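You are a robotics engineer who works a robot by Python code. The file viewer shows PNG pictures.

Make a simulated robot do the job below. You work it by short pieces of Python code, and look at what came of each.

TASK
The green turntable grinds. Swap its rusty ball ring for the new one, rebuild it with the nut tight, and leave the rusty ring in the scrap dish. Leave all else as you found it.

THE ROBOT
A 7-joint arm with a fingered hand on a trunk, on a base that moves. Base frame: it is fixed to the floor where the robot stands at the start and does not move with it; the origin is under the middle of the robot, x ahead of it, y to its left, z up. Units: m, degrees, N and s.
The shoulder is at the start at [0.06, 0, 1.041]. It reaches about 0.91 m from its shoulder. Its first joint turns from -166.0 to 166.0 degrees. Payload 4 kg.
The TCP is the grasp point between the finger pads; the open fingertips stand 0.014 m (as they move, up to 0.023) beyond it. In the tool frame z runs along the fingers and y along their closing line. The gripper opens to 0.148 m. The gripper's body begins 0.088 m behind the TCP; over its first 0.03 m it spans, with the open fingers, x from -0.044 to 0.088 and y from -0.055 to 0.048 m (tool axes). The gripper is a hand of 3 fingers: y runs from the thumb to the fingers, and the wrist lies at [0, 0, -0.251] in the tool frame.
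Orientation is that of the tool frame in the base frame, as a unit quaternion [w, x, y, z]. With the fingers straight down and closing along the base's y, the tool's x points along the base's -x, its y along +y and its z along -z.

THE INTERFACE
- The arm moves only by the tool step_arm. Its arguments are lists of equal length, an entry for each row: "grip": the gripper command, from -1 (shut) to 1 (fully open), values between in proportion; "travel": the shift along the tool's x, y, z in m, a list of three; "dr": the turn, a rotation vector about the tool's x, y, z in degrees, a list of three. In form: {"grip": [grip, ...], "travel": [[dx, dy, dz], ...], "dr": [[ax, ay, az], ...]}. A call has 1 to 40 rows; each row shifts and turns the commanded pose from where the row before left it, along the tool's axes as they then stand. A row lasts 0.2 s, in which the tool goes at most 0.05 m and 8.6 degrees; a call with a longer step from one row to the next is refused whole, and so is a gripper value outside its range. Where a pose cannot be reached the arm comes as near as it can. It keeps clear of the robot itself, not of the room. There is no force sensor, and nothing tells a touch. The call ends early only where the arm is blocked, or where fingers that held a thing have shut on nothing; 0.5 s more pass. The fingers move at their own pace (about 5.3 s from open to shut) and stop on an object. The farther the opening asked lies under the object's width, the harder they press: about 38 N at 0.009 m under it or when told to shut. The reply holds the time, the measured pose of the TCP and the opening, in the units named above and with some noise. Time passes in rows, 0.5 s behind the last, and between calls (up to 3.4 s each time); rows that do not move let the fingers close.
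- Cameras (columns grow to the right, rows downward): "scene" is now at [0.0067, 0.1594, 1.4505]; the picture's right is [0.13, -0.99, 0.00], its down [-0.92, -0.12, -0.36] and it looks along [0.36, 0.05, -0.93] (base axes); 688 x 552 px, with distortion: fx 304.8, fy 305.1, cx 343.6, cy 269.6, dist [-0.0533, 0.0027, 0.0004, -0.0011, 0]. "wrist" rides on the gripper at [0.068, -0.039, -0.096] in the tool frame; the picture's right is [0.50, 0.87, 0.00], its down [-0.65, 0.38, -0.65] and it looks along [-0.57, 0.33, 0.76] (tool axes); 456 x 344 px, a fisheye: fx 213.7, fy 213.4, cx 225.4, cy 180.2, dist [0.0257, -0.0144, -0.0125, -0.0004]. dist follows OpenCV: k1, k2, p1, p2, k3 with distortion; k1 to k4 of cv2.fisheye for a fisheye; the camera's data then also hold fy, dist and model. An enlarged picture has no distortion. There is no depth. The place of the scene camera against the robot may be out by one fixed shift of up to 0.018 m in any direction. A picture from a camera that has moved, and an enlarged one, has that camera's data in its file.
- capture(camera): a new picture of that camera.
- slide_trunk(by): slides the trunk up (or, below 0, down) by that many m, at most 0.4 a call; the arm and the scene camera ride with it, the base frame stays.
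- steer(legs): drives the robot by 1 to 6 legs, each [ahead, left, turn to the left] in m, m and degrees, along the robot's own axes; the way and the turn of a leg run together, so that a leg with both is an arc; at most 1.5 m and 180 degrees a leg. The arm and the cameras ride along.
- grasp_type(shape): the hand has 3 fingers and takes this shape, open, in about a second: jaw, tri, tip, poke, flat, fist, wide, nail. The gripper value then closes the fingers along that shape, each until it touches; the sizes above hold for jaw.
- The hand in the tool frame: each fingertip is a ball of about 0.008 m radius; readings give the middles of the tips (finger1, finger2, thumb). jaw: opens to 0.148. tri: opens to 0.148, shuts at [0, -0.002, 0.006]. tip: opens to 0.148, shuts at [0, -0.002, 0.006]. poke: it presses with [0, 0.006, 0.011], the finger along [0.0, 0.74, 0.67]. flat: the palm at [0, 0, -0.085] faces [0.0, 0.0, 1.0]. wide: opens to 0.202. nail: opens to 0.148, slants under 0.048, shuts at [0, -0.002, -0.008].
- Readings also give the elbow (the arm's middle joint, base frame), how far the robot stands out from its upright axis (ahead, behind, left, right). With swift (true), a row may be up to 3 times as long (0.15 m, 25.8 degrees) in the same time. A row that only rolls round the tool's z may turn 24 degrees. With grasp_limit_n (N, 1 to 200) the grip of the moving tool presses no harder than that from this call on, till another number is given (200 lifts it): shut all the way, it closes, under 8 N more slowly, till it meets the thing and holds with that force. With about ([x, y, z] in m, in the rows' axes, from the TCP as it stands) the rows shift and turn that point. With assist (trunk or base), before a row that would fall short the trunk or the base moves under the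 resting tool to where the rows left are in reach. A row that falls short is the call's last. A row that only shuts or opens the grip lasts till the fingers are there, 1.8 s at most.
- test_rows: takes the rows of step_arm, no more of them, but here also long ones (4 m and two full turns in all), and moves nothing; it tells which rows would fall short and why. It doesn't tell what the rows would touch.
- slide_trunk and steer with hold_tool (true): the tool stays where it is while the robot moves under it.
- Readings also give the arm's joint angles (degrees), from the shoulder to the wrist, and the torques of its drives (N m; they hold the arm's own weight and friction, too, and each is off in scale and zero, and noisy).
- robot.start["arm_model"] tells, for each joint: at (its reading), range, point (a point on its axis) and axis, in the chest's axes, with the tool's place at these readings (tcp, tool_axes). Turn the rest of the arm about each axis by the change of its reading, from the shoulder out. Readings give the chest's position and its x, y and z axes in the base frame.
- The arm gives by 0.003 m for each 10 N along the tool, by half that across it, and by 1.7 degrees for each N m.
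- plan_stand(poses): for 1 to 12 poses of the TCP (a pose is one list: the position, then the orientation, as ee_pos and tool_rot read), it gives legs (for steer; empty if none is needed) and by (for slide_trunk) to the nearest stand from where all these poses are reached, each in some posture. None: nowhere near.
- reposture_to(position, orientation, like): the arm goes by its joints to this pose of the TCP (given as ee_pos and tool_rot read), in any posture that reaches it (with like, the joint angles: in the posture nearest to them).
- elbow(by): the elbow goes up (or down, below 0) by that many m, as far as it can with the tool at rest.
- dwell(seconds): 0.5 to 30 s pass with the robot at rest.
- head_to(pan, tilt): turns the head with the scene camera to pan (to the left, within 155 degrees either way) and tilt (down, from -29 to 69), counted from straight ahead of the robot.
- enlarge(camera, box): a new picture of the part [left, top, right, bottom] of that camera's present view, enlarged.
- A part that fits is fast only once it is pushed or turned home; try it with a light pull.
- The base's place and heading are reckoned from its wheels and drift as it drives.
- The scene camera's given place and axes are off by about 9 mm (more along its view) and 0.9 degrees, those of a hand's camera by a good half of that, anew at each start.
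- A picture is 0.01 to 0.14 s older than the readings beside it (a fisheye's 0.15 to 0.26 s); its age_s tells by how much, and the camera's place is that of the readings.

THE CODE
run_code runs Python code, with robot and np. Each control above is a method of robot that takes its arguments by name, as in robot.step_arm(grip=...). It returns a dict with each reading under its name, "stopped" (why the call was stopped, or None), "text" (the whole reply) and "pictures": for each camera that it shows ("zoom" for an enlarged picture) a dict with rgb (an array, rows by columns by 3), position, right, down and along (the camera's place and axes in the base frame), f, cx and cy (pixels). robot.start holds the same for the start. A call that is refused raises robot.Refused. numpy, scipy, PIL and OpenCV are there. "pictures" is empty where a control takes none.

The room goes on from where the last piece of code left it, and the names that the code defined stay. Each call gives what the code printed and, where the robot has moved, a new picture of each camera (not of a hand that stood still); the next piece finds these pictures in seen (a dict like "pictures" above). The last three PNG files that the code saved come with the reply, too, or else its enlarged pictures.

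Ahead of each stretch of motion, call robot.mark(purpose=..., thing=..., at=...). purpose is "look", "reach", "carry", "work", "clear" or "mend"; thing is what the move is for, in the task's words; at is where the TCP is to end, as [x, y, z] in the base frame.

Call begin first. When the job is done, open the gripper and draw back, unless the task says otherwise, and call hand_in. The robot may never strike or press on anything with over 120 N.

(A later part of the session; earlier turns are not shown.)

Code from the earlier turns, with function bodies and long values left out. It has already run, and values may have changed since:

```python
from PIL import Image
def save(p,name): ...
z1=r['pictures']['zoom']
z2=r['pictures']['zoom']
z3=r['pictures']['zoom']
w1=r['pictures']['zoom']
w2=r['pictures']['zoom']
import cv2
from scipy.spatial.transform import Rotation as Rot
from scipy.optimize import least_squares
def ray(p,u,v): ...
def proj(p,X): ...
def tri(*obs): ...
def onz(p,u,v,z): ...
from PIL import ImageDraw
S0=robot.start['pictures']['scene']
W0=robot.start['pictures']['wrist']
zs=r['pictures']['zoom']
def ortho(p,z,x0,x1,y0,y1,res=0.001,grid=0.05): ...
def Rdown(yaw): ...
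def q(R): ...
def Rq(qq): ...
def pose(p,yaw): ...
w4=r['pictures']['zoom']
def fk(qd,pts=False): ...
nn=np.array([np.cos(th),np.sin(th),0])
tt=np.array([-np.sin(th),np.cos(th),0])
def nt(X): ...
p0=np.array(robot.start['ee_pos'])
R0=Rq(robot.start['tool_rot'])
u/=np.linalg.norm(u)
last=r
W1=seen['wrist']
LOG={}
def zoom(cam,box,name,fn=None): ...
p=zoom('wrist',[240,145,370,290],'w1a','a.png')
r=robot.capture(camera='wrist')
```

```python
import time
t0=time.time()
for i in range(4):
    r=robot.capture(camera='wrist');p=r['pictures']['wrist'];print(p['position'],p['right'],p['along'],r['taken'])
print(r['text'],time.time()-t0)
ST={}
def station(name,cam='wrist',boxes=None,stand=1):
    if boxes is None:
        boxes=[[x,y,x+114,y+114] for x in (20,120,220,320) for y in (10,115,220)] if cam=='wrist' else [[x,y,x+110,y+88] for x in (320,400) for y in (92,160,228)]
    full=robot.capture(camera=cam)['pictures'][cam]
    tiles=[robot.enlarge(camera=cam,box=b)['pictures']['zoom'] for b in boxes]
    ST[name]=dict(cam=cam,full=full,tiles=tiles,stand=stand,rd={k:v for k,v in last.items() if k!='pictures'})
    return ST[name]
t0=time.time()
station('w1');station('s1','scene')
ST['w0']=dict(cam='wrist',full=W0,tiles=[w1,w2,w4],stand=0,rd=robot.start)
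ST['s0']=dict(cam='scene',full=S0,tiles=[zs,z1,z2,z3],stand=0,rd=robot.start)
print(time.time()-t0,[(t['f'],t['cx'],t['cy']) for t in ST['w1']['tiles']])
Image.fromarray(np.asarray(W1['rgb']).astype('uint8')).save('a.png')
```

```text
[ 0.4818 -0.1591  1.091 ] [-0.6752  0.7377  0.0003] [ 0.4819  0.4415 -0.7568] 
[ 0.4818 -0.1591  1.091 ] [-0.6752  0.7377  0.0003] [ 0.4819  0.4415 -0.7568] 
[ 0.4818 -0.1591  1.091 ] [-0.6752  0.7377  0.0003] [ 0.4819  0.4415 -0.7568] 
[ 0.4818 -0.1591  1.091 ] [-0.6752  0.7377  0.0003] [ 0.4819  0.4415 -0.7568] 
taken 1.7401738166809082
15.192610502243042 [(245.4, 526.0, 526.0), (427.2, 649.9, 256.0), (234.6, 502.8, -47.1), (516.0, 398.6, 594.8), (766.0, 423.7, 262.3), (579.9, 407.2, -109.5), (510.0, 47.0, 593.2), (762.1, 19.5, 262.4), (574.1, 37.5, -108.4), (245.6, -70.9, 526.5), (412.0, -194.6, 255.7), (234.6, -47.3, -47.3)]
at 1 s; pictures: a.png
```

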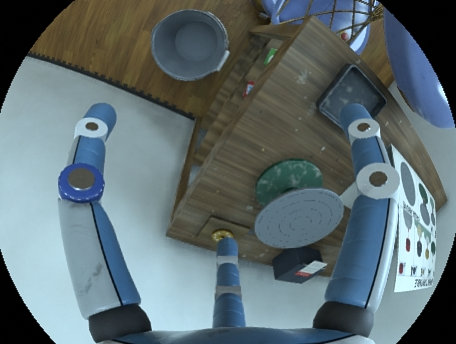

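```python
CAL=dict(wrist=np.zeros(6),scene=np.zeros(6),od=np.zeros(3),zt=0.752,st={})
def corr(p,cam,stand=1,cal=None,name=None):
    cal=cal or CAL;c=cal[cam]
    R=np.array([p['right'],p['down'],p['along']]).T
    U,_,V=np.linalg.svd(R);R=U@V
    o=np.array(p['position'])+R@c[:3];R=R@Rot.from_rotvec(c[3:]).as_matrix()
    if name in cal['st']:
        s=cal['st'][name];o=o+s[:3];R=Rot.from_rotvec(s[3:]).as_matrix()@R
    if stand==0:
        Z=Rot.from_euler('z',cal['od'][2]).as_matrix();o=Z@o+np.r_[cal['od'][:2],0];R=Z@R
    d=dict(p);d.update(position=o,right=R[:,0],down=R[:,1],along=R[:,2]);return d
def NT(n,t,z): return n*nn+t*tt+np.array([0,0,z])
GR=dict(n0=0.32,n1=0.95,t0=-0.2,t1=0.4,res=0.0007)
def grid(z,G=GR):
    ns=np.arange(G['n1'],G['n0'],-G['res']);ts=np.arange(G['t1'],G['t0'],-G['res'])
    N,T=np.meshgrid(ns,ts,indexing='ij')
    return N[...,None]*nn+T[...,None]*tt+np.array([0,0,z])
def mosaic(name,z=None,G=GR):
    s=ST[name];z=CAL['zt'] if z is None else z;P=grid(z,G);sh=P.shape[:2];Pf=P.reshape(-1,3)
    out=np.zeros(sh+(3,),'uint8');best=np.zeros(sh)
    for t in s['tiles']:
        c=corr(t,s['cam'],s['stand'],name=name)
        uv=proj(c,Pf).reshape(sh+(2,)).astype('float32');dep=((Pf-c['position'])@c['along']).reshape(sh)
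        h,w=t['rgb'].shape[:2]
        ok=(dep>0.01)&(uv[...,0]>1)&(uv[...,0]<w-2)&(uv[...,1]>1)&(uv[...,1]<h-2)&(t['f']>best)
        im=cv2.remap(cv2.GaussianBlur(np.asarray(t['rgb']).astype('uint8'),(0,0),0.6),uv[...,0],uv[...,1],cv2.INTER_LINEAR)
        out[ok]=im[ok];best[ok]=t['f']
    return out
def drawgrid(im,G=GR,step=0.05):
    im=Image.fromarray(im);d=ImageDraw.Draw(im)
    for n in np.arange(np.ceil(G['n0']/step)*step,G['n1'],step):
        y=(G['n1']-n)/G['res'];d.line([(0,y),(im.size[0],y)],fill=(200,200,0));d.text((2,y),'%.2f'%n,fill=(255,0,0))
    for t in np.arange(np.ceil(G['t0']/step)*step,G['t1'],step):
        x=(G['t1']-t)/G['res'];d.line([(x,0),(x,im.size[1])],fill=(200,200,0));d.text((x+2,2),'%.2f'%t,fill=(255,0,0))
    return im
M={k:mosaic(k) for k in ST}
drawgrid(M['w1']).save('a.png');drawgrid(M['s1']).save('b.png');drawgrid(M['w0']).save('c.png')
```

```text
at 1 s; pictures: a.png, b.png, c.png
```

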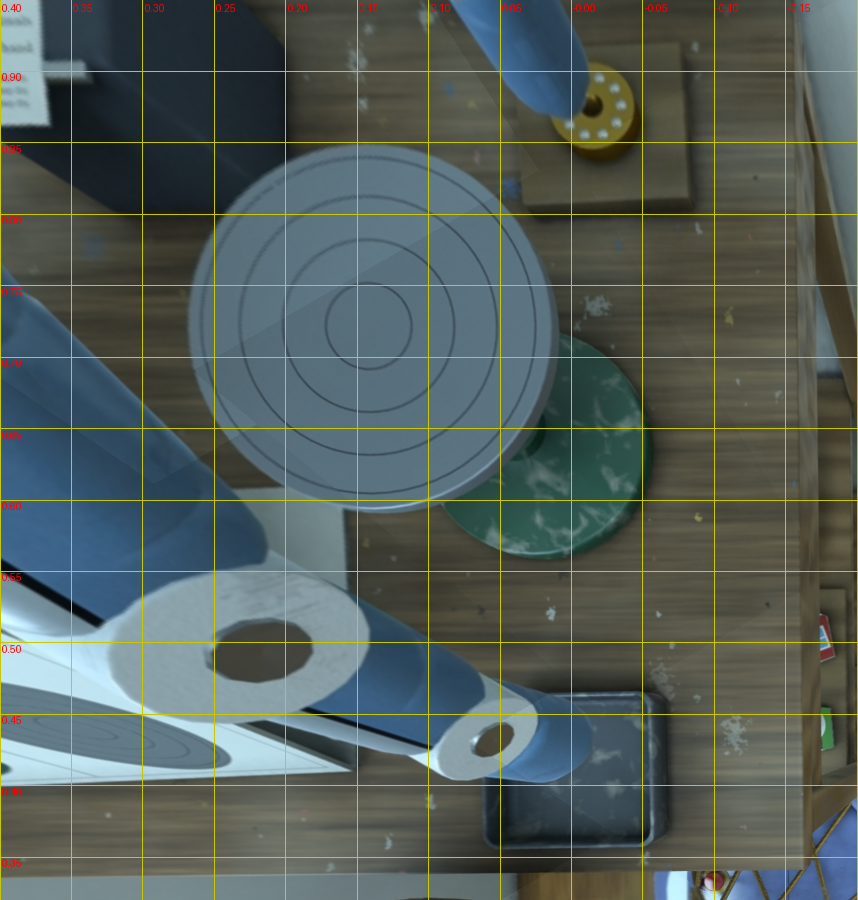

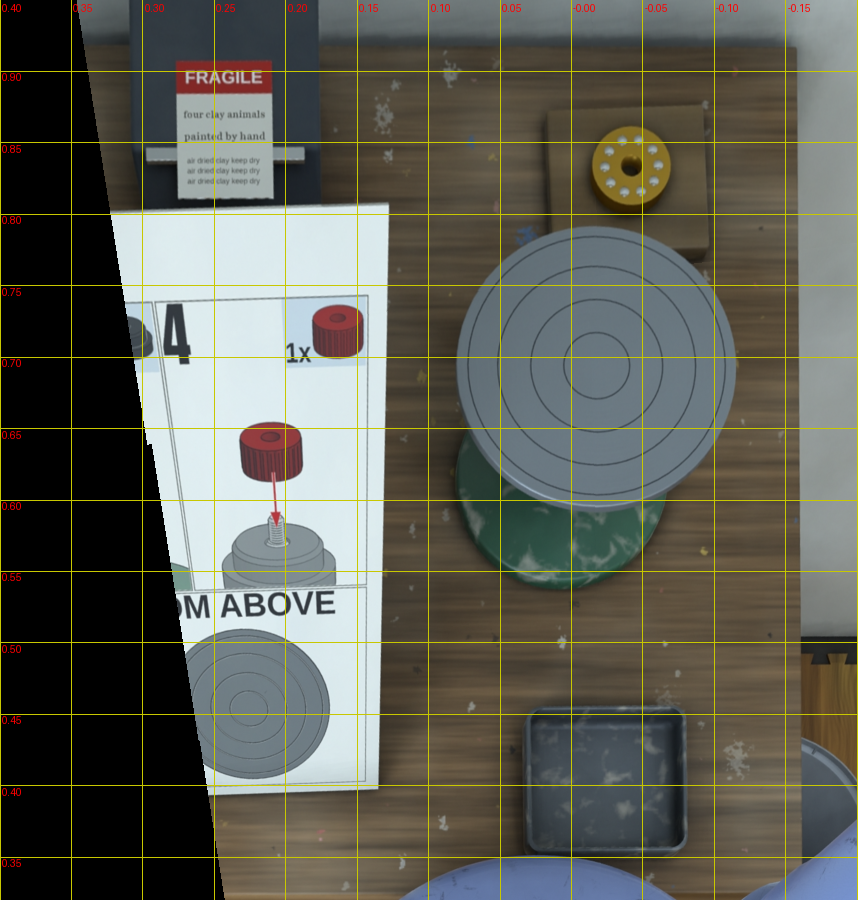

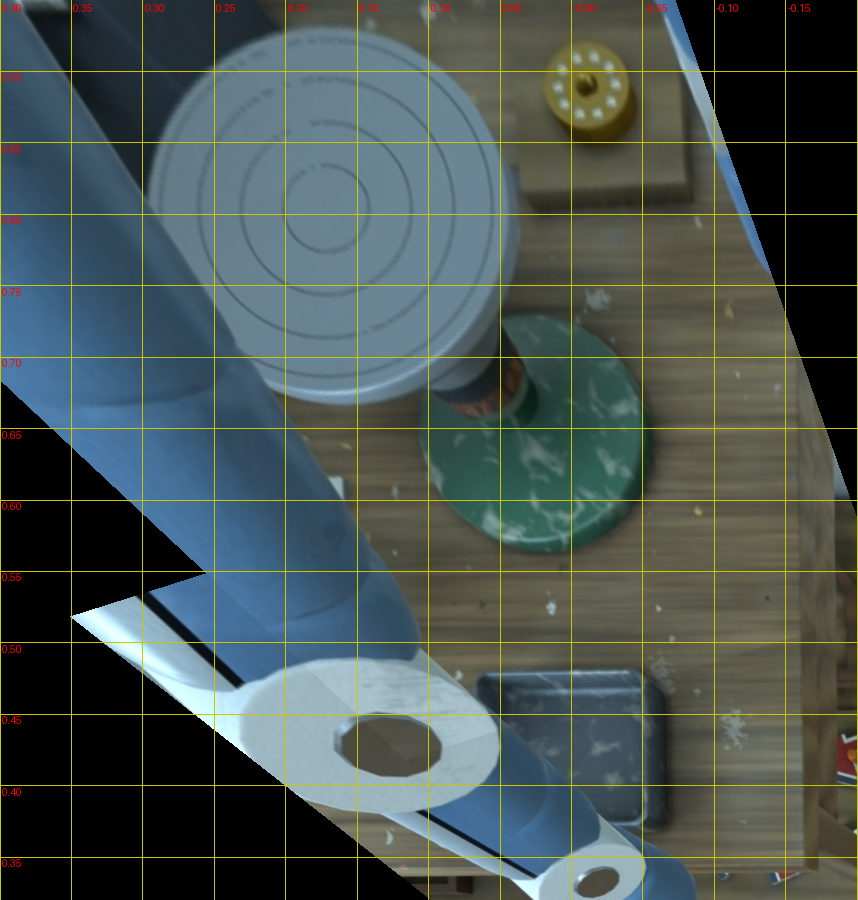

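```python
import copy
def camdir(name,X,cal=None):
    s=ST[name];c=corr(s['full'],s['cam'],s['stand'],cal,name);d=X-c['position'];v=np.array([d@c['right'],d@c['down'],d@c['along']]);return v/np.linalg.norm(v)
def mpt(u,v,G=GR,z=None): return NT(G['n1']-v*G['res'],G['t1']-u*G['res'],CAL['zt'] if z is None else z)
man=[((734,734),(738,760),(734,727),1),((551,613),(562,641),(551,607),1),((658,613),(664,641),(658,608),1),((698,517),(704,551),(698,511),1),((767,604),(769,635),(767,600),1),
((447,89),(471,141),None,1),((356,60),(384,115),None,1),((755,177),(760,228),None,1),((431,802),(443,823),None,1),((388,843),(403,862),(389,837),1),(None,(414,532),(395,491),1),
((369,326),(596.5,365.5),(327,208),0),((592,105),(631.5,165.5),(586,85),0)]
TR0=[dict(plane=m[3],obs={n:camdir(n,mpt(*uv)) for n,uv in zip(['w1','s1','w0'],m[:3]) if uv}) for m in man]
def BA(tracks,sig=0.0008,verbose=True):
    names=sorted({n for t in tracks for n in t['obs']})
    I=np.array([i for i,t in enumerate(tracks) for n in t['obs']]);J=np.array([names.index(n) for t in tracks for n in t['obs']])
    D=np.array([t['obs'][n] for t in tracks for n in t['obs']]);pl=np.array([t['plane'] for t in tracks],float)
    def un(x): return dict(wrist=x[:6],scene=x[6:12],od=x[12:15],zt=x[15],st={n:x[16+6*i:22+6*i] for i,n in enumerate(names)})
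    def res(x,ret=False):
        cal=un(x);cs=[corr(ST[n]['full'],ST[n]['cam'],ST[n]['stand'],cal,n) for n in names]
        O=np.array([c['position'] for c in cs])[J];R=np.array([np.array([c['right'],c['down'],c['along']]).T for c in cs])[J]
        d=np.einsum('ijk,ik->ij',R,D);w=np.abs(d[:,2])/(O[:,2]-0.77)
        Mx=(np.eye(3)-d[:,:,None]*d[:,None,:])*w[:,None,None]**2
        A=np.zeros((len(tracks),3,3));b=np.zeros((len(tracks),3));np.add.at(A,I,Mx);np.add.at(b,I,np.einsum('ijk,ik->ij',Mx,O))
        A[:,2,2]+=pl*1e5;b[:,2]+=pl*1e5*cal['zt'];X=np.linalg.solve(A,b[...,None])[...,0]
        v=X[I]-O;e=np.cross(d,v/np.linalg.norm(v,axis=1)[:,None])
        if ret: return X,np.linalg.norm(e,axis=1)
        e=e/sig;m=np.linalg.norm(e,axis=1)[:,None]+1e-9;e=e*np.sqrt(4*np.log1p(m**2/4))/m
        pr=np.r_[[.004]*3,[.007]*3,[.014]*3,[.012]*3,[.003,.003,.005]]
        return np.r_[e.ravel(),x[:15]/pr,x[16:]/np.tile([.0003]*3+[.0007]*3,len(names))]
    x0=np.r_[CAL['wrist'],CAL['scene'],CAL['od'],CAL['zt'],np.concatenate([CAL['st'].get(n,np.zeros(6)) for n in names])]
    s=least_squares(res,x0,x_scale=0.001);X,e=res(s.x,True);sd=np.sqrt(np.diag(np.linalg.inv(s.jac.T@s.jac)))
    CAL.update(un(s.x))
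    if verbose:
        print('n',len(tracks),'med err mrad',np.median(e)*1e3,'p90',np.percentile(e,90)*1e3);print('wrist',s.x[:6],sd[:6]);print('scene',s.x[6:12],sd[6:12]);print('od',s.x[12:15],'zt',s.x[15],sd[15])
    return X,e
BA(TR0,sig=0.01,verbose=False)
X,e=BA(TR0,sig=0.0015);print(nt(X[-2]),nt(X[-1]))
M={k:mosaic(k) for k in ST}
drawgrid(((M['w1'].astype(int)+M['s1'])//2).astype('uint8')).save('a.png')
```

```text
n 13 med err mrad 0.6574251814192912 p90 1.2309037973810093
wrist [ 0.0005 -0.0012  0.0003  0.0044 -0.0007  0.0013] [0.004  0.0038 0.0038 0.0033 0.0052 0.005 ]
scene [ 0.0021 -0.0101 -0.0092  0.0059 -0.002  -0.0078] [0.0082 0.0062 0.008  0.0061 0.0074 0.0061]
od [0.     0.0009 0.0012] zt 0.75860245623426 0.006855252909448563
[0.6263 0.0088 0.8613] [ 0.8382 -0.0354  0.7765]
at 1 s; pictures: a.png
```

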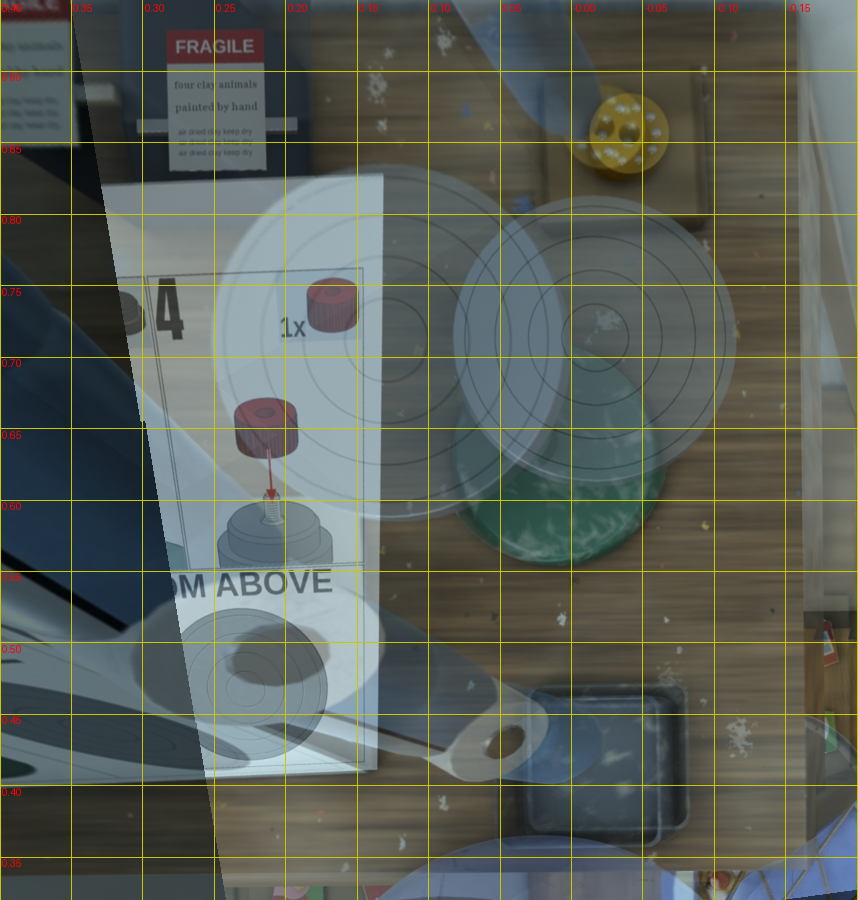

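```python
def C(name,st=None,stand=1):
    p=LOG[name];return corr(p,p['cam'],stand,name=st)
a=C('w1a','w1');b=C('s1a','s1')
zoom('scene',[315,88,395,152],'s1b','a.png');c=C('s1b','s1')
zt=CAL['zt']
print('box FL',nt(onz(a,230,290.5,zt)),'BR',nt(onz(a,97.5,306.5,zt)),'front',nt(onz(a,190,274,zt)),'side',nt(onz(a,135,278,zt)))
print('foot',nt(onz(a,284,145,zt)),nt(onz(a,322,181,zt)))
print('sheet corner',nt(tri((b,99,129),(C('w1b','w1'),350,309.5))[0]))
print('plate edge',[nt(onz(b,u,v,0.861)) for u,v in [(162,285),(483,315),(305,171),(340,433)]])
for z in [0.84,0.85,0.86,0.87]: print(z,'label',nt(onz(a,220,320.5,z)),'top BR',nt(onz(a,109,366.5,z)))
CMD=dict(p=np.array(last['ee_pos']),phi=0.07,tilt=np.zeros(3),g=1.0)
def RR(phi,tilt): return Rot.from_rotvec(np.radians(tilt))*Rdown(phi+12.4)
def W(p=None,phi=None,tilt=None,g=None,v=0.04,w=23.5,n=None): return dict(p=p,phi=phi,tilt=tilt,g=g,v=v,w=w,n=n)
def rows(wps,start=None):
    c=dict(start or CMD);G=[];T=[];D=[]
    for wp in wps:
        e={k:(c[k] if wp[k] is None else (np.array(wp[k],float) if k in('p','tilt') else wp[k])) for k in c}
        dt=np.linalg.norm(e['tilt']-c['tilt']);dph=abs(e['phi']-c['phi'])
        n=wp['n'] or max(1,int(np.ceil(np.linalg.norm(e['p']-c['p'])/wp['v']-1e-6)),int(np.ceil(dph/wp['w']-1e-6)) if dt<1e-9 else int(np.ceil(np.hypot(dt,dph)/min(8.3,wp['w']))))
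        prev=c
        for i in range(1,n+1):
            s={k:c[k]+(e[k]-c[k])*i/n for k in c}
            Ra=RR(prev['phi'],prev['tilt']);Rb=RR(s['phi'],s['tilt'])
            T.append([round(float(x),6) for x in Ra.inv().apply(s['p']-prev['p'])]);D.append([round(float(x),4)+0.0 for x in (Ra.inv()*Rb).as_rotvec(degrees=True)]);G.append(float(np.clip(s['g'],-1,1)));prev=s
        c=e
    return dict(grip=G,travel=T,dr=D),c
def test(*wps):
    a,c=rows(wps);r=robot.test_rows(**a);print(len(a['grip']),'rows:',r['text'])
def meas(r=None):
    r=r or last;R=Rq(r['tool_rot']);z=R.apply([0,0,1]);tl=np.degrees(np.cross([0,0,-1],z))
    y=(Rot.from_rotvec(np.radians(tl)).inv()*R).apply([0,1,0]);ph=np.degrees(np.arctan2(-y[0],y[1]))-12.4
    ph+=360*np.round((CMD['phi']-ph)/360);return np.array(r['ee_pos']),ph,tl
HIST=[]
def show():
    p,ph,tl=meas()
    print('t',last['clock'],'stop',last['stopped'],'| nt',nt(p),'err mm',np.round(nt(p-CMD['p'])*1e3,1),'phi %.1f (%.1f)'%(ph,CMD['phi']),'tilt',np.round(nt(tl)[:2],2),'w',last['grip_width'])
    print('  q',last['joint angles'],'tau',last['joint torques'],'chest z',last['chest position'][2]);print('  tips',last['fingertips'])
def go(*wps,quiet=False,**kw):
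    global last
    a,c=rows(wps);last=robot.step_arm(**a,**kw);CMD.update(c);HIST.append((dict(CMD),{k:v for k,v in last.items() if k!='pictures'}))
    if not quiet: show()
    if last['stopped']: print(last['text'])
    return last
test(W(NT(0.585,-0.11,0.965),phi=-125),W(NT(0.626,0.009,0.905),phi=-243))
```

```text
box FL [0.7894 0.3017 0.7586] BR [0.9006 0.1861 0.7586] front [0.7867 0.2324 0.7586] side [0.8255 0.1823 0.7586]
foot [0.5871 0.1494 0.7586] [0.602  0.2223 0.7586]
sheet corner [0.5584 0.1415 1.0257]
plate edge [array([0.6227, 0.0929, 0.861 ]), array([ 0.6263, -0.0759,  0.861 ]), array([0.711 , 0.0201, 0.861 ]), array([ 0.5426, -0.003 ,  0.861 ])]
0.84 label [0.7476 0.1993 0.84  ] top BR [0.8858 0.1724 0.84  ]
0.85 label [0.7351 0.181  0.85  ] top BR [0.8678 0.1551 0.85  ]
0.86 label [0.7226 0.1627 0.86  ] top BR [0.8497 0.1379 0.86  ]
0.87 label [0.7102 0.1444 0.87  ] top BR [0.8317 0.1206 0.87  ]
12 rows: every row is in reach
fingertips at the last pose, as now bent (base frame): [[0.623, 0.063, 0.899], [0.533, 0.173, 0.899], [0.673, 0.196, 0.899]]
at 1 s; pictures: scene, wrist, a.png
```

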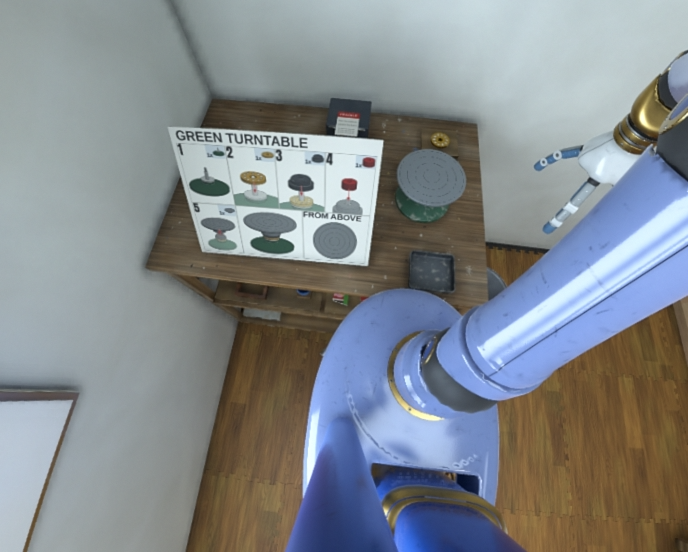

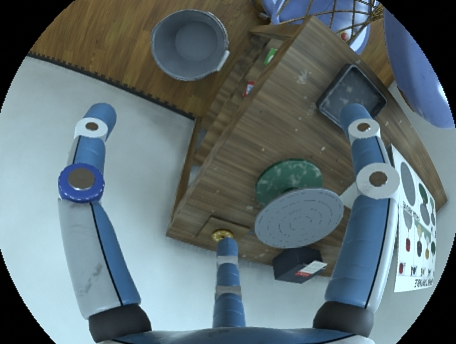

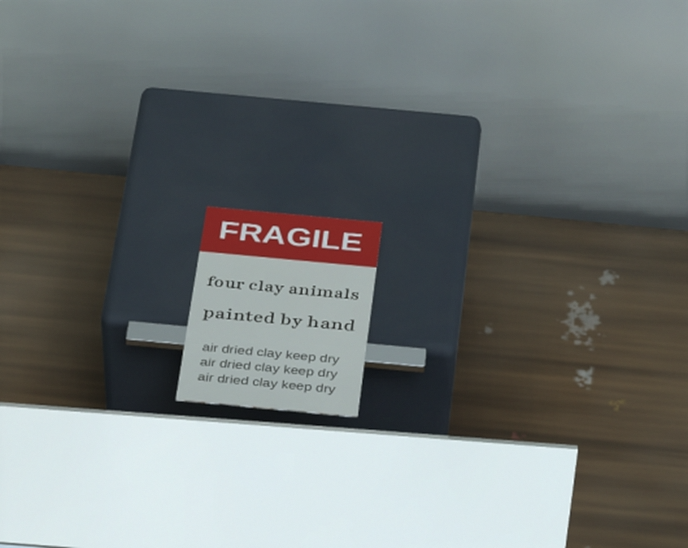

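```python
AX=NT(0.6263,0.0088,0)
def virt(p,target,halfw=0.1,size=800,up=(0,0,1)):
    o=np.array(p['position']);al=target-o;dist=np.linalg.norm(al);al/=dist
    ri=np.cross(al,up);ri/=np.linalg.norm(ri);dn=np.cross(al,ri);f=size/2*dist/halfw
    u,v=np.meshgrid(np.arange(size)-size/2,np.arange(size)-size/2)
    P=o+al+ri*u[...,None]/f+dn*v[...,None]/f
    uv=proj(p,P.reshape(-1,3)).reshape(size,size,2).astype('float32')
    im=cv2.remap(np.asarray(p['rgb']).astype('uint8'),uv[...,0],uv[...,1],cv2.INTER_CUBIC)
    return dict(position=o,right=ri,down=dn,along=al,f=f,cx=size/2,cy=size/2,rgb=im)
def circ(c,r,n=72,R=None):
    a=np.linspace(0,2*np.pi,n,endpoint=False);d=np.stack([np.cos(a),np.sin(a),0*a],1)*r
    return np.array(c)+(d if R is None else R.apply(d))
def over(p,items,fn,sc=1,gain=1):
    im=Image.fromarray(np.clip(np.asarray(p['rgb']).astype(float)*gain,0,255).astype('uint8'));im=im.resize((im.size[0]*sc,im.size[1]*sc),Image.BICUBIC);d=ImageDraw.Draw(im)
    cols=[(255,0,0),(0,255,0),(255,255,0),(0,255,255),(255,0,255),(255,128,0)]
    for i,P in enumerate(items):
        for u,v in (proj(p,P)+0.5)*sc-0.5: d.rectangle([u-0.5,v-0.5,u+0.5,v+0.5],fill=cols[i%6])
    im.save(fn)
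Z=np.array([0,0,1.])
v0=virt(corr(w1,'wrist',0,name='w0'),AX+Z*0.81)
over(v0,[circ(AX+Z*0.8613,0.0845),circ(AX+Z*zt,0.074),circ(AX+Z*0.795,0.025),circ(AX+Z*0.804,0.025)],'a.png')
# sheet, rectified
zoom('scene',[165,120,285,216],'shA');zoom('scene',[265,128,385,224],'shB');zoom('scene',[190,185,310,281],'shC')
BR=NT(0.412,0.139,zt+0.003);TRr=NT(0.5584,0.1415,1.0257);upv=TRr-BR;H=np.linalg.norm(upv);upv/=H;lf=tt-0.04*nn;lf/=np.linalg.norm(lf)
u,v=np.meshgrid(np.arange(1400),np.arange(1000));P=(TRr+lf*((1400-u)*0.000305)[...,None]-upv*(v*0.000305)[...,None]).reshape(-1,3)
out=np.zeros((1000,1400,3),'uint8')
for k in ['shA','shB','shC']:
    c=C(k,'s1');uv=proj(c,P).reshape(1000,1400,2).astype('float32');im=cv2.remap(np.asarray(c['rgb']).astype('uint8'),uv[...,0],uv[...,1],cv2.INTER_CUBIC);ok=(uv[...,0]>2)&(uv[...,0]<685)&(uv[...,1]>2)&(uv[...,1]<545);out[ok]=im[ok]
Image.fromarray(out).save('b.png')
```

```text
at 1 s; pictures: a.png, b.png
```

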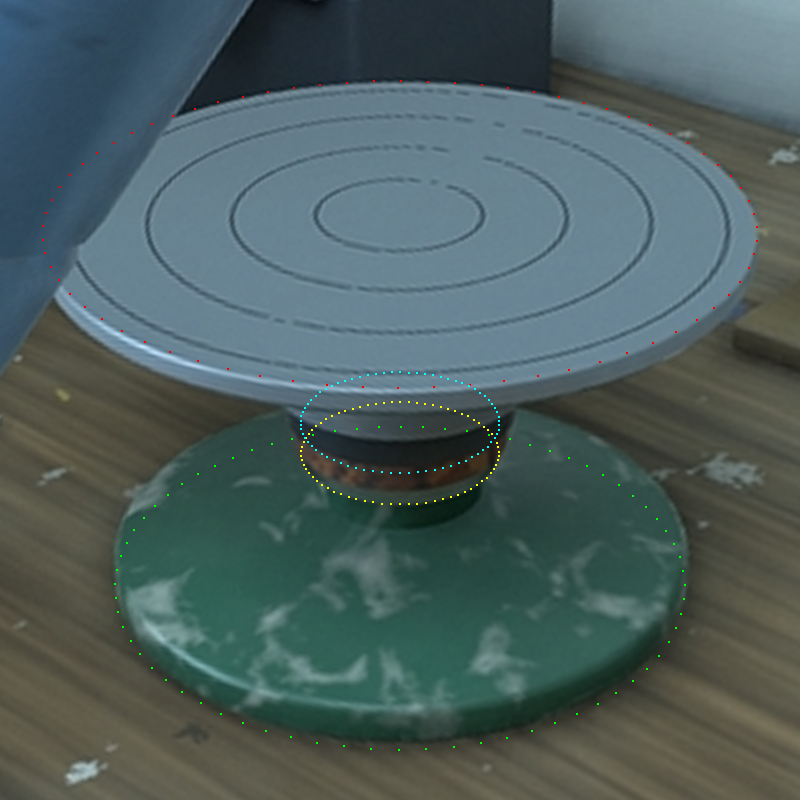

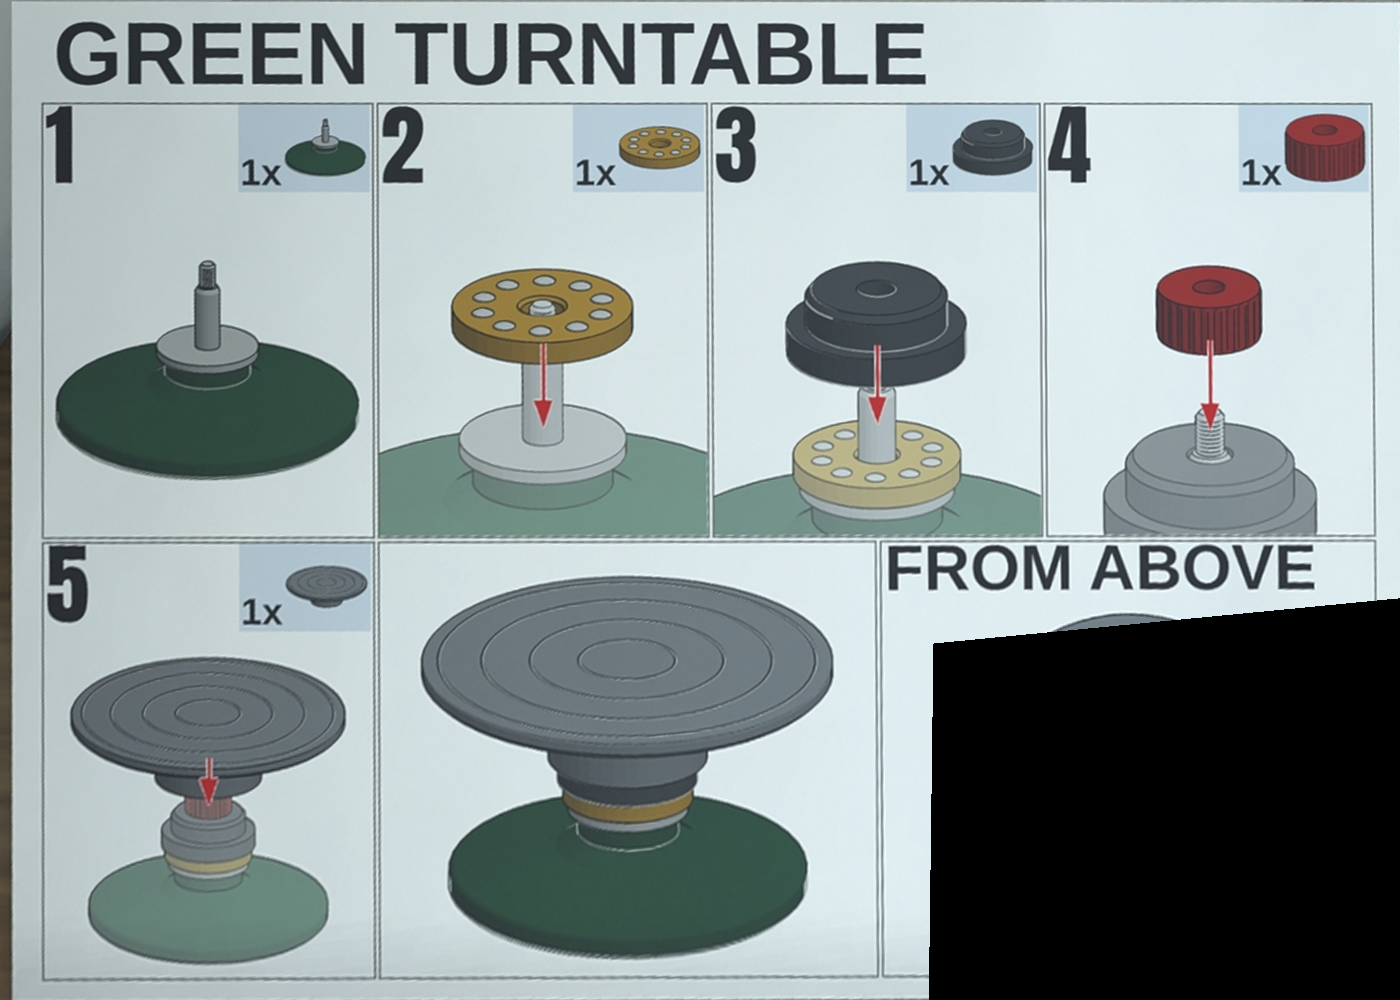

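```python
def mark(purpose,thing,at): robot.mark(purpose=purpose,thing=thing,at=[round(float(v),4) for v in at])
mark('reach','turntable plate',AX+Z*0.857)
last=robot.grasp_type(shape='wide');show()
go(W(NT(0.585,-0.11,0.965),phi=-125,g=1))
station('w2')
zoom('scene',[420,90,600,240],'s2','a.png')
```

```text
t 2.3 stop None | nt [ 0.5034 -0.2204  0.9955] err mm [ 0.1  0.1 -0.1] phi 0.0 (0.1) tilt [0. 0.] w 0.2002
  q [20.5, 11.6, -14.1, 106.4, 3.2, 62.3, -125.8] tau [-1.48, -9.29, 0.45, -5.78, 0.07, 0.0, 0.05] chest z 1.0404
  tips [[0.0954, 0.0557, -0.0117], [-0.0952, 0.0557, -0.0115], [-0.0001, -0.1087, -0.013]]
Traceback (most recent call last):
  File "code17", line 5, in <module>
    go(W(NT(0.585,-0.11,0.965),phi=-125,g=1))
    ~~^^^^^^^^^^^^^^^^^^^^^^^^^^^^^^^^^^^^^^^
  File "code15", line 41, in go
    a,c=rows(wps);last=robot.step_arm(**a,**kw);CMD.update(c);HIST.append((dict(CMD),{k:v for k,v in last.items() if k!='pictures'}))
                       ~~~~~~~~~~~~~~^^^^^^^^^^
Refused: row 1 steps farther than a row can; nothing moved
at 2 s; pictures: scene, wrist
```

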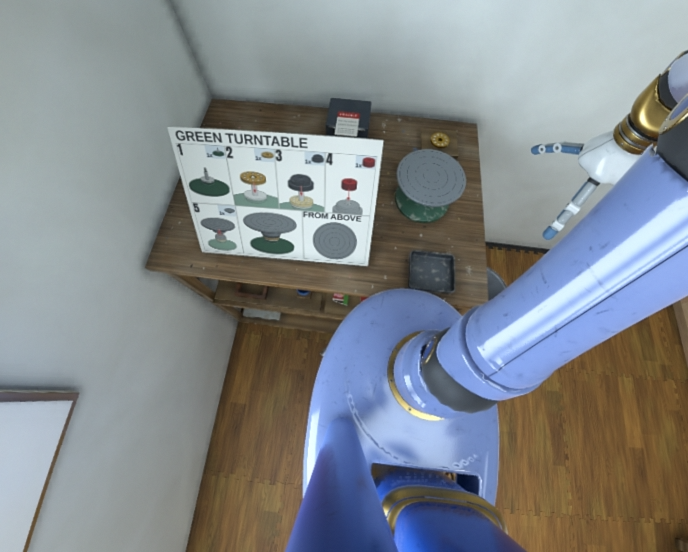

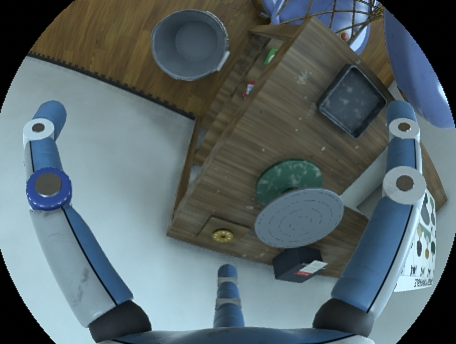

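```python
station('w1x');zoom('scene',[520,125,660,245],'sh1','b.png')
def W(p=None,phi=None,tilt=None,g=None,v=0.04,w=None,n=None): return dict(p=p,phi=phi,tilt=tilt,g=g,v=v,w=w or (23.5 if p is None else 8.45),n=n)
go(W(NT(0.585,-0.11,0.965),phi=-125,g=1))
station('w2')
zoom('scene',[420,90,600,240],'s2','a.png')
```

```text
t 5.8 stop None | nt [ 0.5862 -0.1103  0.9641] err mm [ 1.2 -0.3 -0.9] phi -125.2 (-125.0) tilt [0.13 0.3 ] w 0.2003
  q [-5.2, 19.7, -24.2, 102.4, 9.3, 60.0, 12.9] tau [-1.26, -10.88, -0.18, -5.59, 0.19, 0.02, 0.03] chest z 1.0405
  tips [[0.0954, 0.0557, -0.0117], [-0.0952, 0.0557, -0.0115], [-0.0001, -0.1087, -0.013]]
at 6 s; pictures: scene, wrist, b.png, a.png
```

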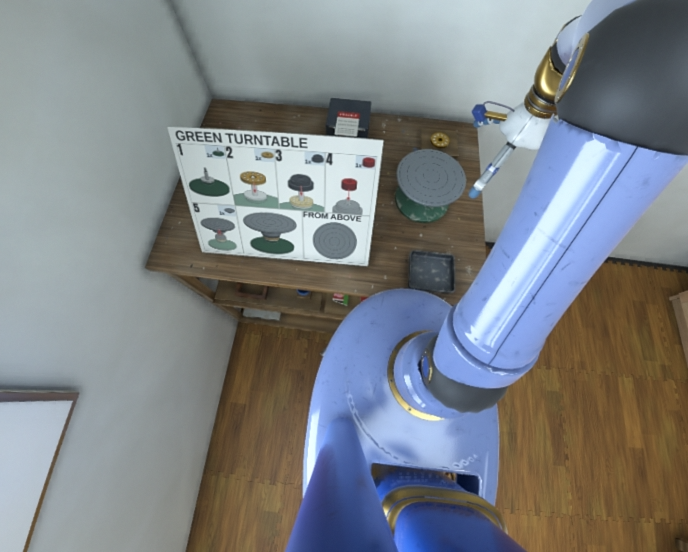

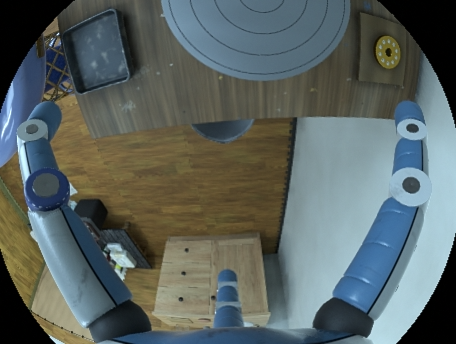

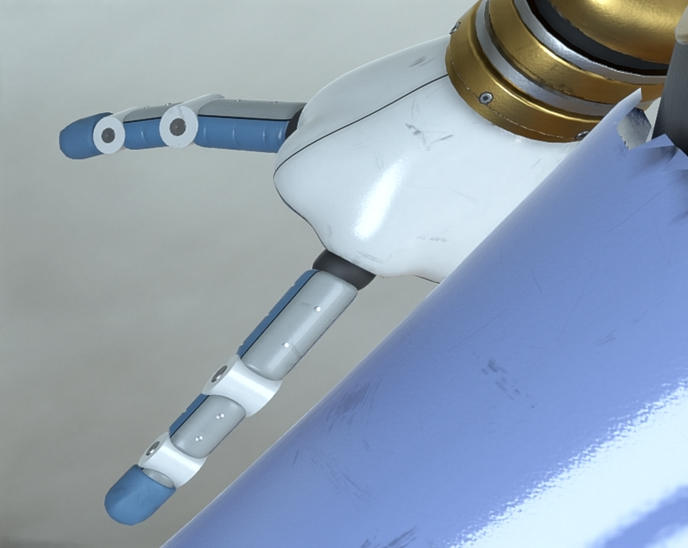

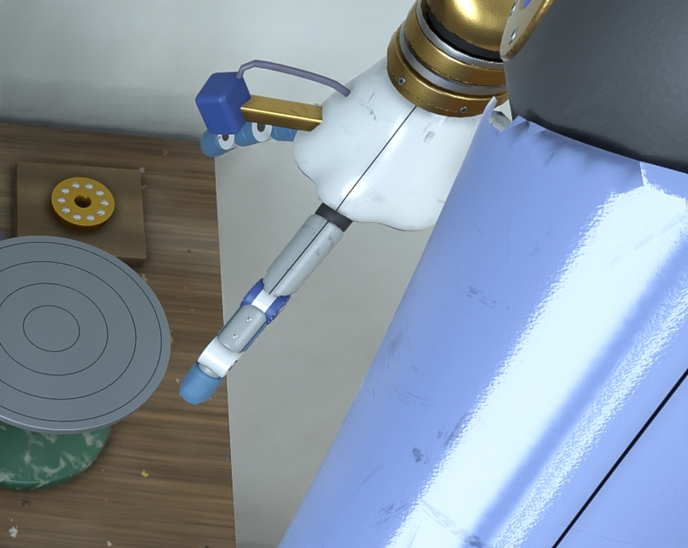

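```python
def hp(im):
    g=np.log(im.astype('float32').mean(2)+8);g=cv2.GaussianBlur(g,(0,0),1.0)
    return (g-0.8*cv2.GaussianBlur(g,(0,0),sigmaX=8,sigmaY=0.3)-0.2*cv2.GaussianBlur(g,(0,0),8)).astype('float32')
def tmask(im):
    f=cv2.medianBlur(im,15).astype(float);m=(f[...,0]>f[...,2]*1.04+1)&(f[...,0]>f[...,1]*0.97)&(f[...,0]<f[...,2]*2.0)
    m=cv2.morphologyEx(m.astype('uint8'),cv2.MORPH_CLOSE,np.ones((21,21),'uint8'))
    P=grid(0);N=P@nn;T=P@tt
    m&=((N>0.345)&(N<0.93)&(T>-0.148)&~((N>0.775)&(N<0.91)&(T>-0.11)&(T<0.04))).astype('uint8');return m
def match(names,h=18,s=16,thr=0.72):
    Ms={k:mosaic(k) for k in names};Hs={k:hp(Ms[k]) for k in names};Ks={k:cv2.erode(tmask(Ms[k]),np.ones((2*h+5,2*h+5),'uint8')) for k in names}
    tracks=[];used=np.ones_like(Ks[names[0]])
    for ref in names[:-1]:
        pts=cv2.goodFeaturesToTrack(Hs[ref],80,0.002,16,mask=Ks[ref]&used,blockSize=7)
        if pts is None: continue
        for u,v in pts[:,0].astype(int):
            if min(u,v)<h+s+1 or u>Hs[ref].shape[1]-h-s-2 or v>Hs[ref].shape[0]-h-s-2: continue
            T=Hs[ref][v-h:v+h+1,u-h:u+h+1];obs={ref:camdir(ref,mpt(u,v))}
            for k in names:
                if k==ref or not Ks[k][v,u]: continue
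                R=cv2.matchTemplate(Hs[k][v-h-s:v+h+s+1,u-h-s:u+h+s+1],T,cv2.TM_CCOEFF_NORMED);_,mx,_,(x,y)=cv2.minMaxLoc(R)
                if mx<thr or x in(0,2*s) or y in(0,2*s): continue
                dx=(R[y,x-1]-R[y,x+1])/(2*(R[y,x-1]-2*mx+R[y,x+1]));dy=(R[y-1,x]-R[y+1,x])/(2*(R[y-1,x]-2*mx+R[y+1,x]))
                obs[k]=camdir(k,mpt(u+x-s+dx,v+y-s+dy))
            if len(obs)>1: tracks.append(dict(plane=1,obs=obs));cv2.circle(used,(int(u),int(v)),14,0,-1)
    print({k:sum(k in t['obs'] for t in tracks) for k in names});return tracks,Ms
TR,M=match(['w1x','s1','w2','w1','w0','s0'])
X,e=BA(TR+TR0[-2:],sig=0.004,verbose=False)
TR,M=match(['w1x','s1','w2','w1','w0','s0'],s=6)
X,e=BA(TR+TR0[-2:],sig=0.0006);print(nt(X[-2]),nt(X[-1]));print(CAL['st'])
drawgrid(((M['w2'].astype(int)+M['s1'])//2).astype('uint8')).save('a.png')
```

```text
{'w1x': 219, 's1': 222, 'w2': 81, 'w1': 213, 'w0': 166, 's0': 215}
{'w1x': 210, 's1': 216, 'w2': 89, 'w1': 208, 'w0': 146, 's0': 211}
n 299 med err mrad 0.2405627136655932 p90 1.0434173396047055
wrist [-0.002  -0.0039 -0.0016  0.0084  0.0037  0.0022] [0.0009 0.0028 0.003  0.0005 0.0035 0.0041]
scene [-0.0075 -0.0129 -0.0117 -0.0027  0.0084 -0.004 ] [0.0041 0.0033 0.0056 0.0008 0.0022 0.005 ]
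od [-0.001   0.0003 -0.0011] zt 0.7551806976654628 0.0048565811579233
[0.6252 0.0079 0.8579] [ 0.8353 -0.0385  0.7732]
{'s0': array([-0.0002, -0.0002,  0.0001, -0.0002, -0.    ,  0.0005]), 's1': array([ 0.0002,  0.0002, -0.0001,  0.0002,  0.0001, -0.0005]), 'w0': array([ 0.0002,  0.0002,  0.0002,  0.0005, -0.0006, -0.0013]), 'w1': array([ 0.0003,  0.0006, -0.0005, -0.0009,  0.0016, -0.0029]), 'w1x': array([-0.0005, -0.0008, -0.    ,  0.0002, -0.0001, -0.0031]), 'w2': array([-0.    ,  0.    ,  0.0003, -0.0008,  0.0006,  0.0073])}
at 6 s; pictures: a.png
```

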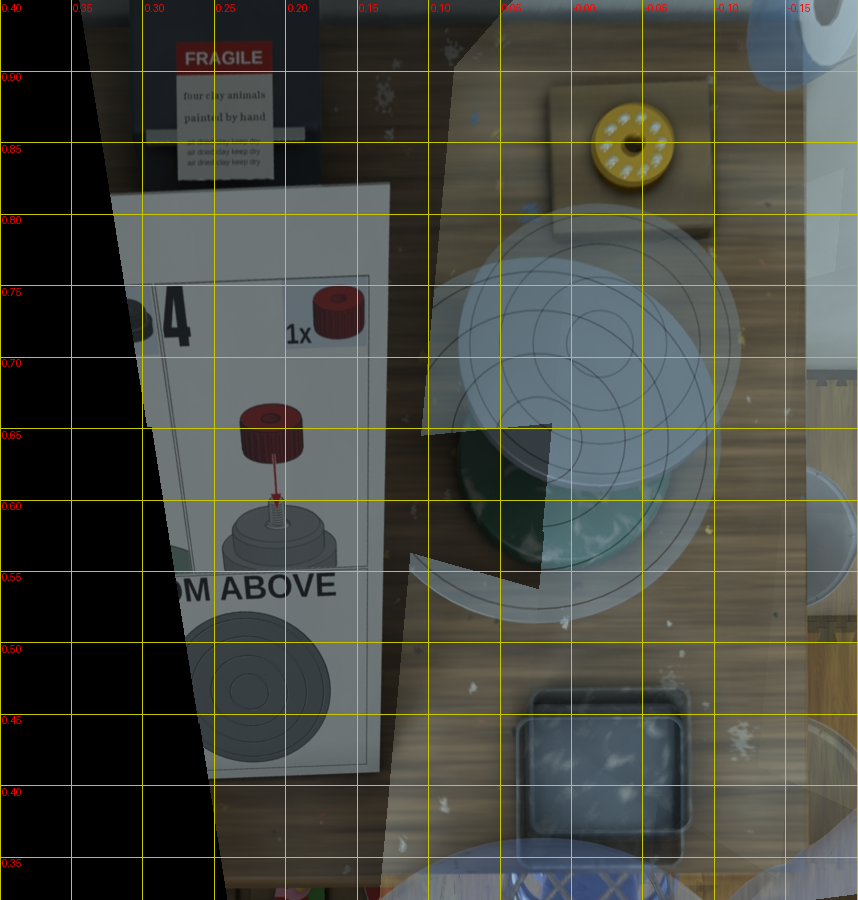

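```python
old=ST['w2'];new=station('w2b')
print(old['full']['position'],new['full']['position'],old['full']['right'],new['full']['right'],old['tiles'][0]['age_s'],new['tiles'][0]['age_s'])
for i in [0,3,6,9]:
    g=lambda t:np.asarray(t['rgb']).astype('float32').mean(2)
    print(cv2.phaseCorrelate(g(old['tiles'][i]),g(new['tiles'][i])))
def tipsW(rd): return np.array(rd['ee_pos'])+Rq(rd['tool_rot']).apply(rd['fingertips'])
def toolpose(p):
    # nominal tool pose from the wrist camera's data
    Rc=np.array([p['right'],p['down'],p['along']]).T;R=Rot.from_matrix(Rc@RC0.T);return np.array(p['position'])-R.apply(PC0),R
Rs=[];Ps=[]
for k in ['w0','w1','w1x','w2']:
    s=ST[k];R=Rq(s['rd']['tool_rot']);p=s['full'];Rs.append(R.inv().as_matrix()@np.array([p['right'],p['down'],p['along']]).T);Ps.append(R.inv().apply(p['position']-np.array(s['rd']['ee_pos'])))
RC0=Rot.from_matrix(np.array(Rs)).mean().as_matrix();PC0=np.mean(Ps,0);print(RC0.T,np.array(Ps))
def ballring(p,c,r=0.008):
    d=c-p['position'];d/=np.linalg.norm(d);return circ(c,r,36,Rot.align_vectors([d],[[0,0,1]])[0])
ims=[]
def best_tile(name,X):
    s=ST[name];bs=None
    for t in s['tiles']:
        c=corr(t,s['cam'],s['stand']);u,v=proj(c,X)[0];m=min(u,v,t['rgb'].shape[1]-u,t['rgb'].shape[0]-v)
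        sc=t['f']*min(1,m/(0.12*t['f']))
        if bs is None or sc>bs[0]: bs=(sc,c)
    return bs[1]
tp,R=toolpose(new['full'])
for X in tp+R.apply(last['fingertips']):
    v=virt(best_tile('w2b',X),X,0.025,400,up=(0,0,1));over(v,[ballring(v,X),X],'t.png');ims.append(np.array(Image.open('t.png')))
ims2=[]
for nm,rd,ii in [('sh1',ST['w1x']['rd'],[0,1]),('s2',ST['w2']['rd'],[2])]:
    for X in tipsW(rd)[ii]:
        v=virt(C(nm),X,0.025,400);over(v,[ballring(v,X),X],'t.png');ims2.append(np.array(Image.open('t.png')))
import os;os.remove('t.png')
Image.fromarray(np.vstack([np.hstack(ims),np.hstack(ims2)])).save('a.png')
```

```text
[0.5865 0.0966 1.0594] [0.5865 0.0966 1.0594] [ 0.9924  0.1232 -0.0034] [ 0.9924  0.1232 -0.0034] 0.201 0.201
((-0.0027189411384540563, -0.0013765351419294802), 0.9888094857666228)
((0.002288674041295735, -0.000824499323158534), 1.002526609831386)
((-0.003458342842776574, 0.0045200743496423), 1.0054736276467642)
((-0.0007022838141210741, -0.006003174656768806), 0.983859212398529)
[[ 0.4995  0.8663 -0.0001]
 [-0.6559  0.3781 -0.6533]
 [-0.566   0.3264  0.7571]] [[ 0.0686 -0.0388 -0.0955]
 [ 0.067  -0.0382 -0.0954]
 [ 0.0671 -0.0383 -0.0955]
 [ 0.0685 -0.0399 -0.0952]]
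at 6 s; pictures: a.png
```

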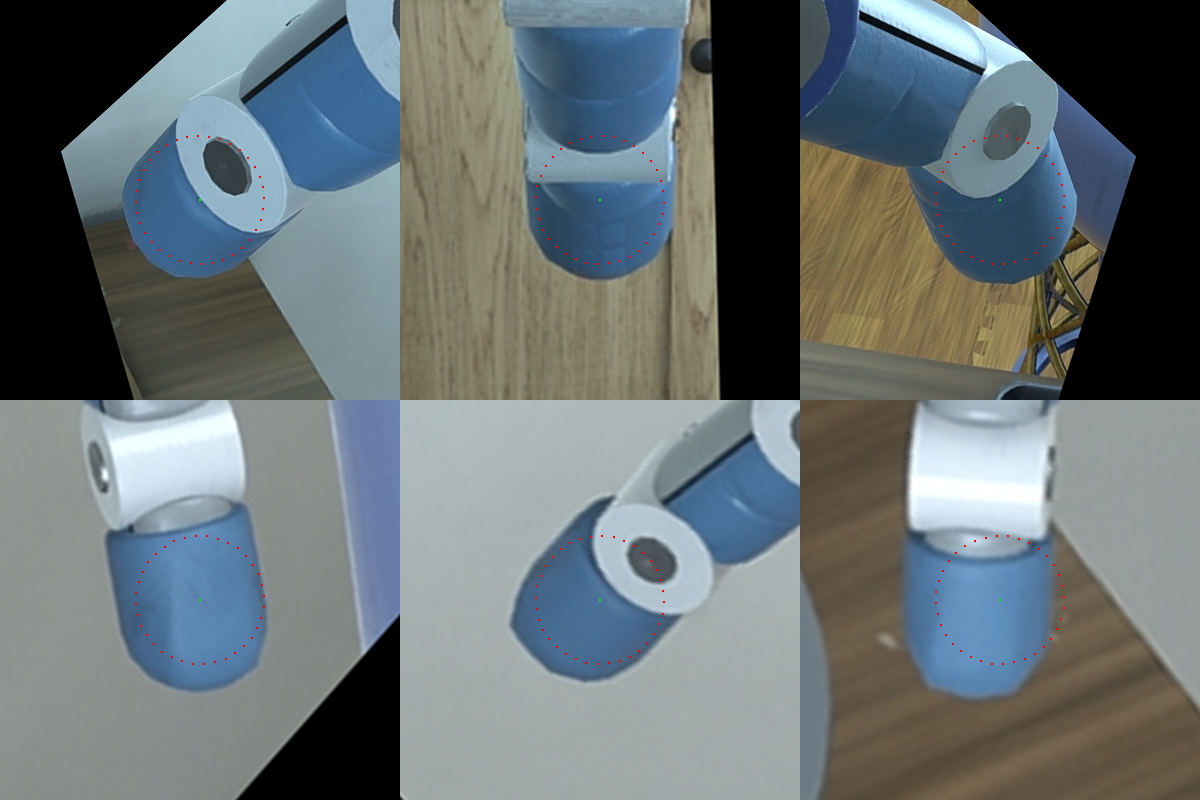

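```python
del ST['w2b']
AX=NT(0.6252,0.0079,0)
go(W(AX+Z*0.895,phi=-250),W(AX+Z*0.877,n=1),W(AX+Z*0.875,n=1),W(n=1))
station('w3')
zoom('scene',[360,100,540,244],'s3','a.png')
```

```text
t 9.5 stop None | nt [0.6273 0.0067 0.8739] err mm [ 2.1 -1.2 -1.1] phi -250.0 (-250.0) tilt [-0.16 -0.01] w 0.2003
  q [-33.9, 37.5, -44.3, 102.4, 31.9, 53.4, 135.9] tau [-1.48, -13.33, -2.39, -4.51, 0.11, -0.11, 0.04] chest z 1.0409
  tips [[0.0954, 0.0557, -0.0117], [-0.0952, 0.0557, -0.0115], [-0.0001, -0.1087, -0.013]]
at 10 s; pictures: scene, wrist, a.png
```

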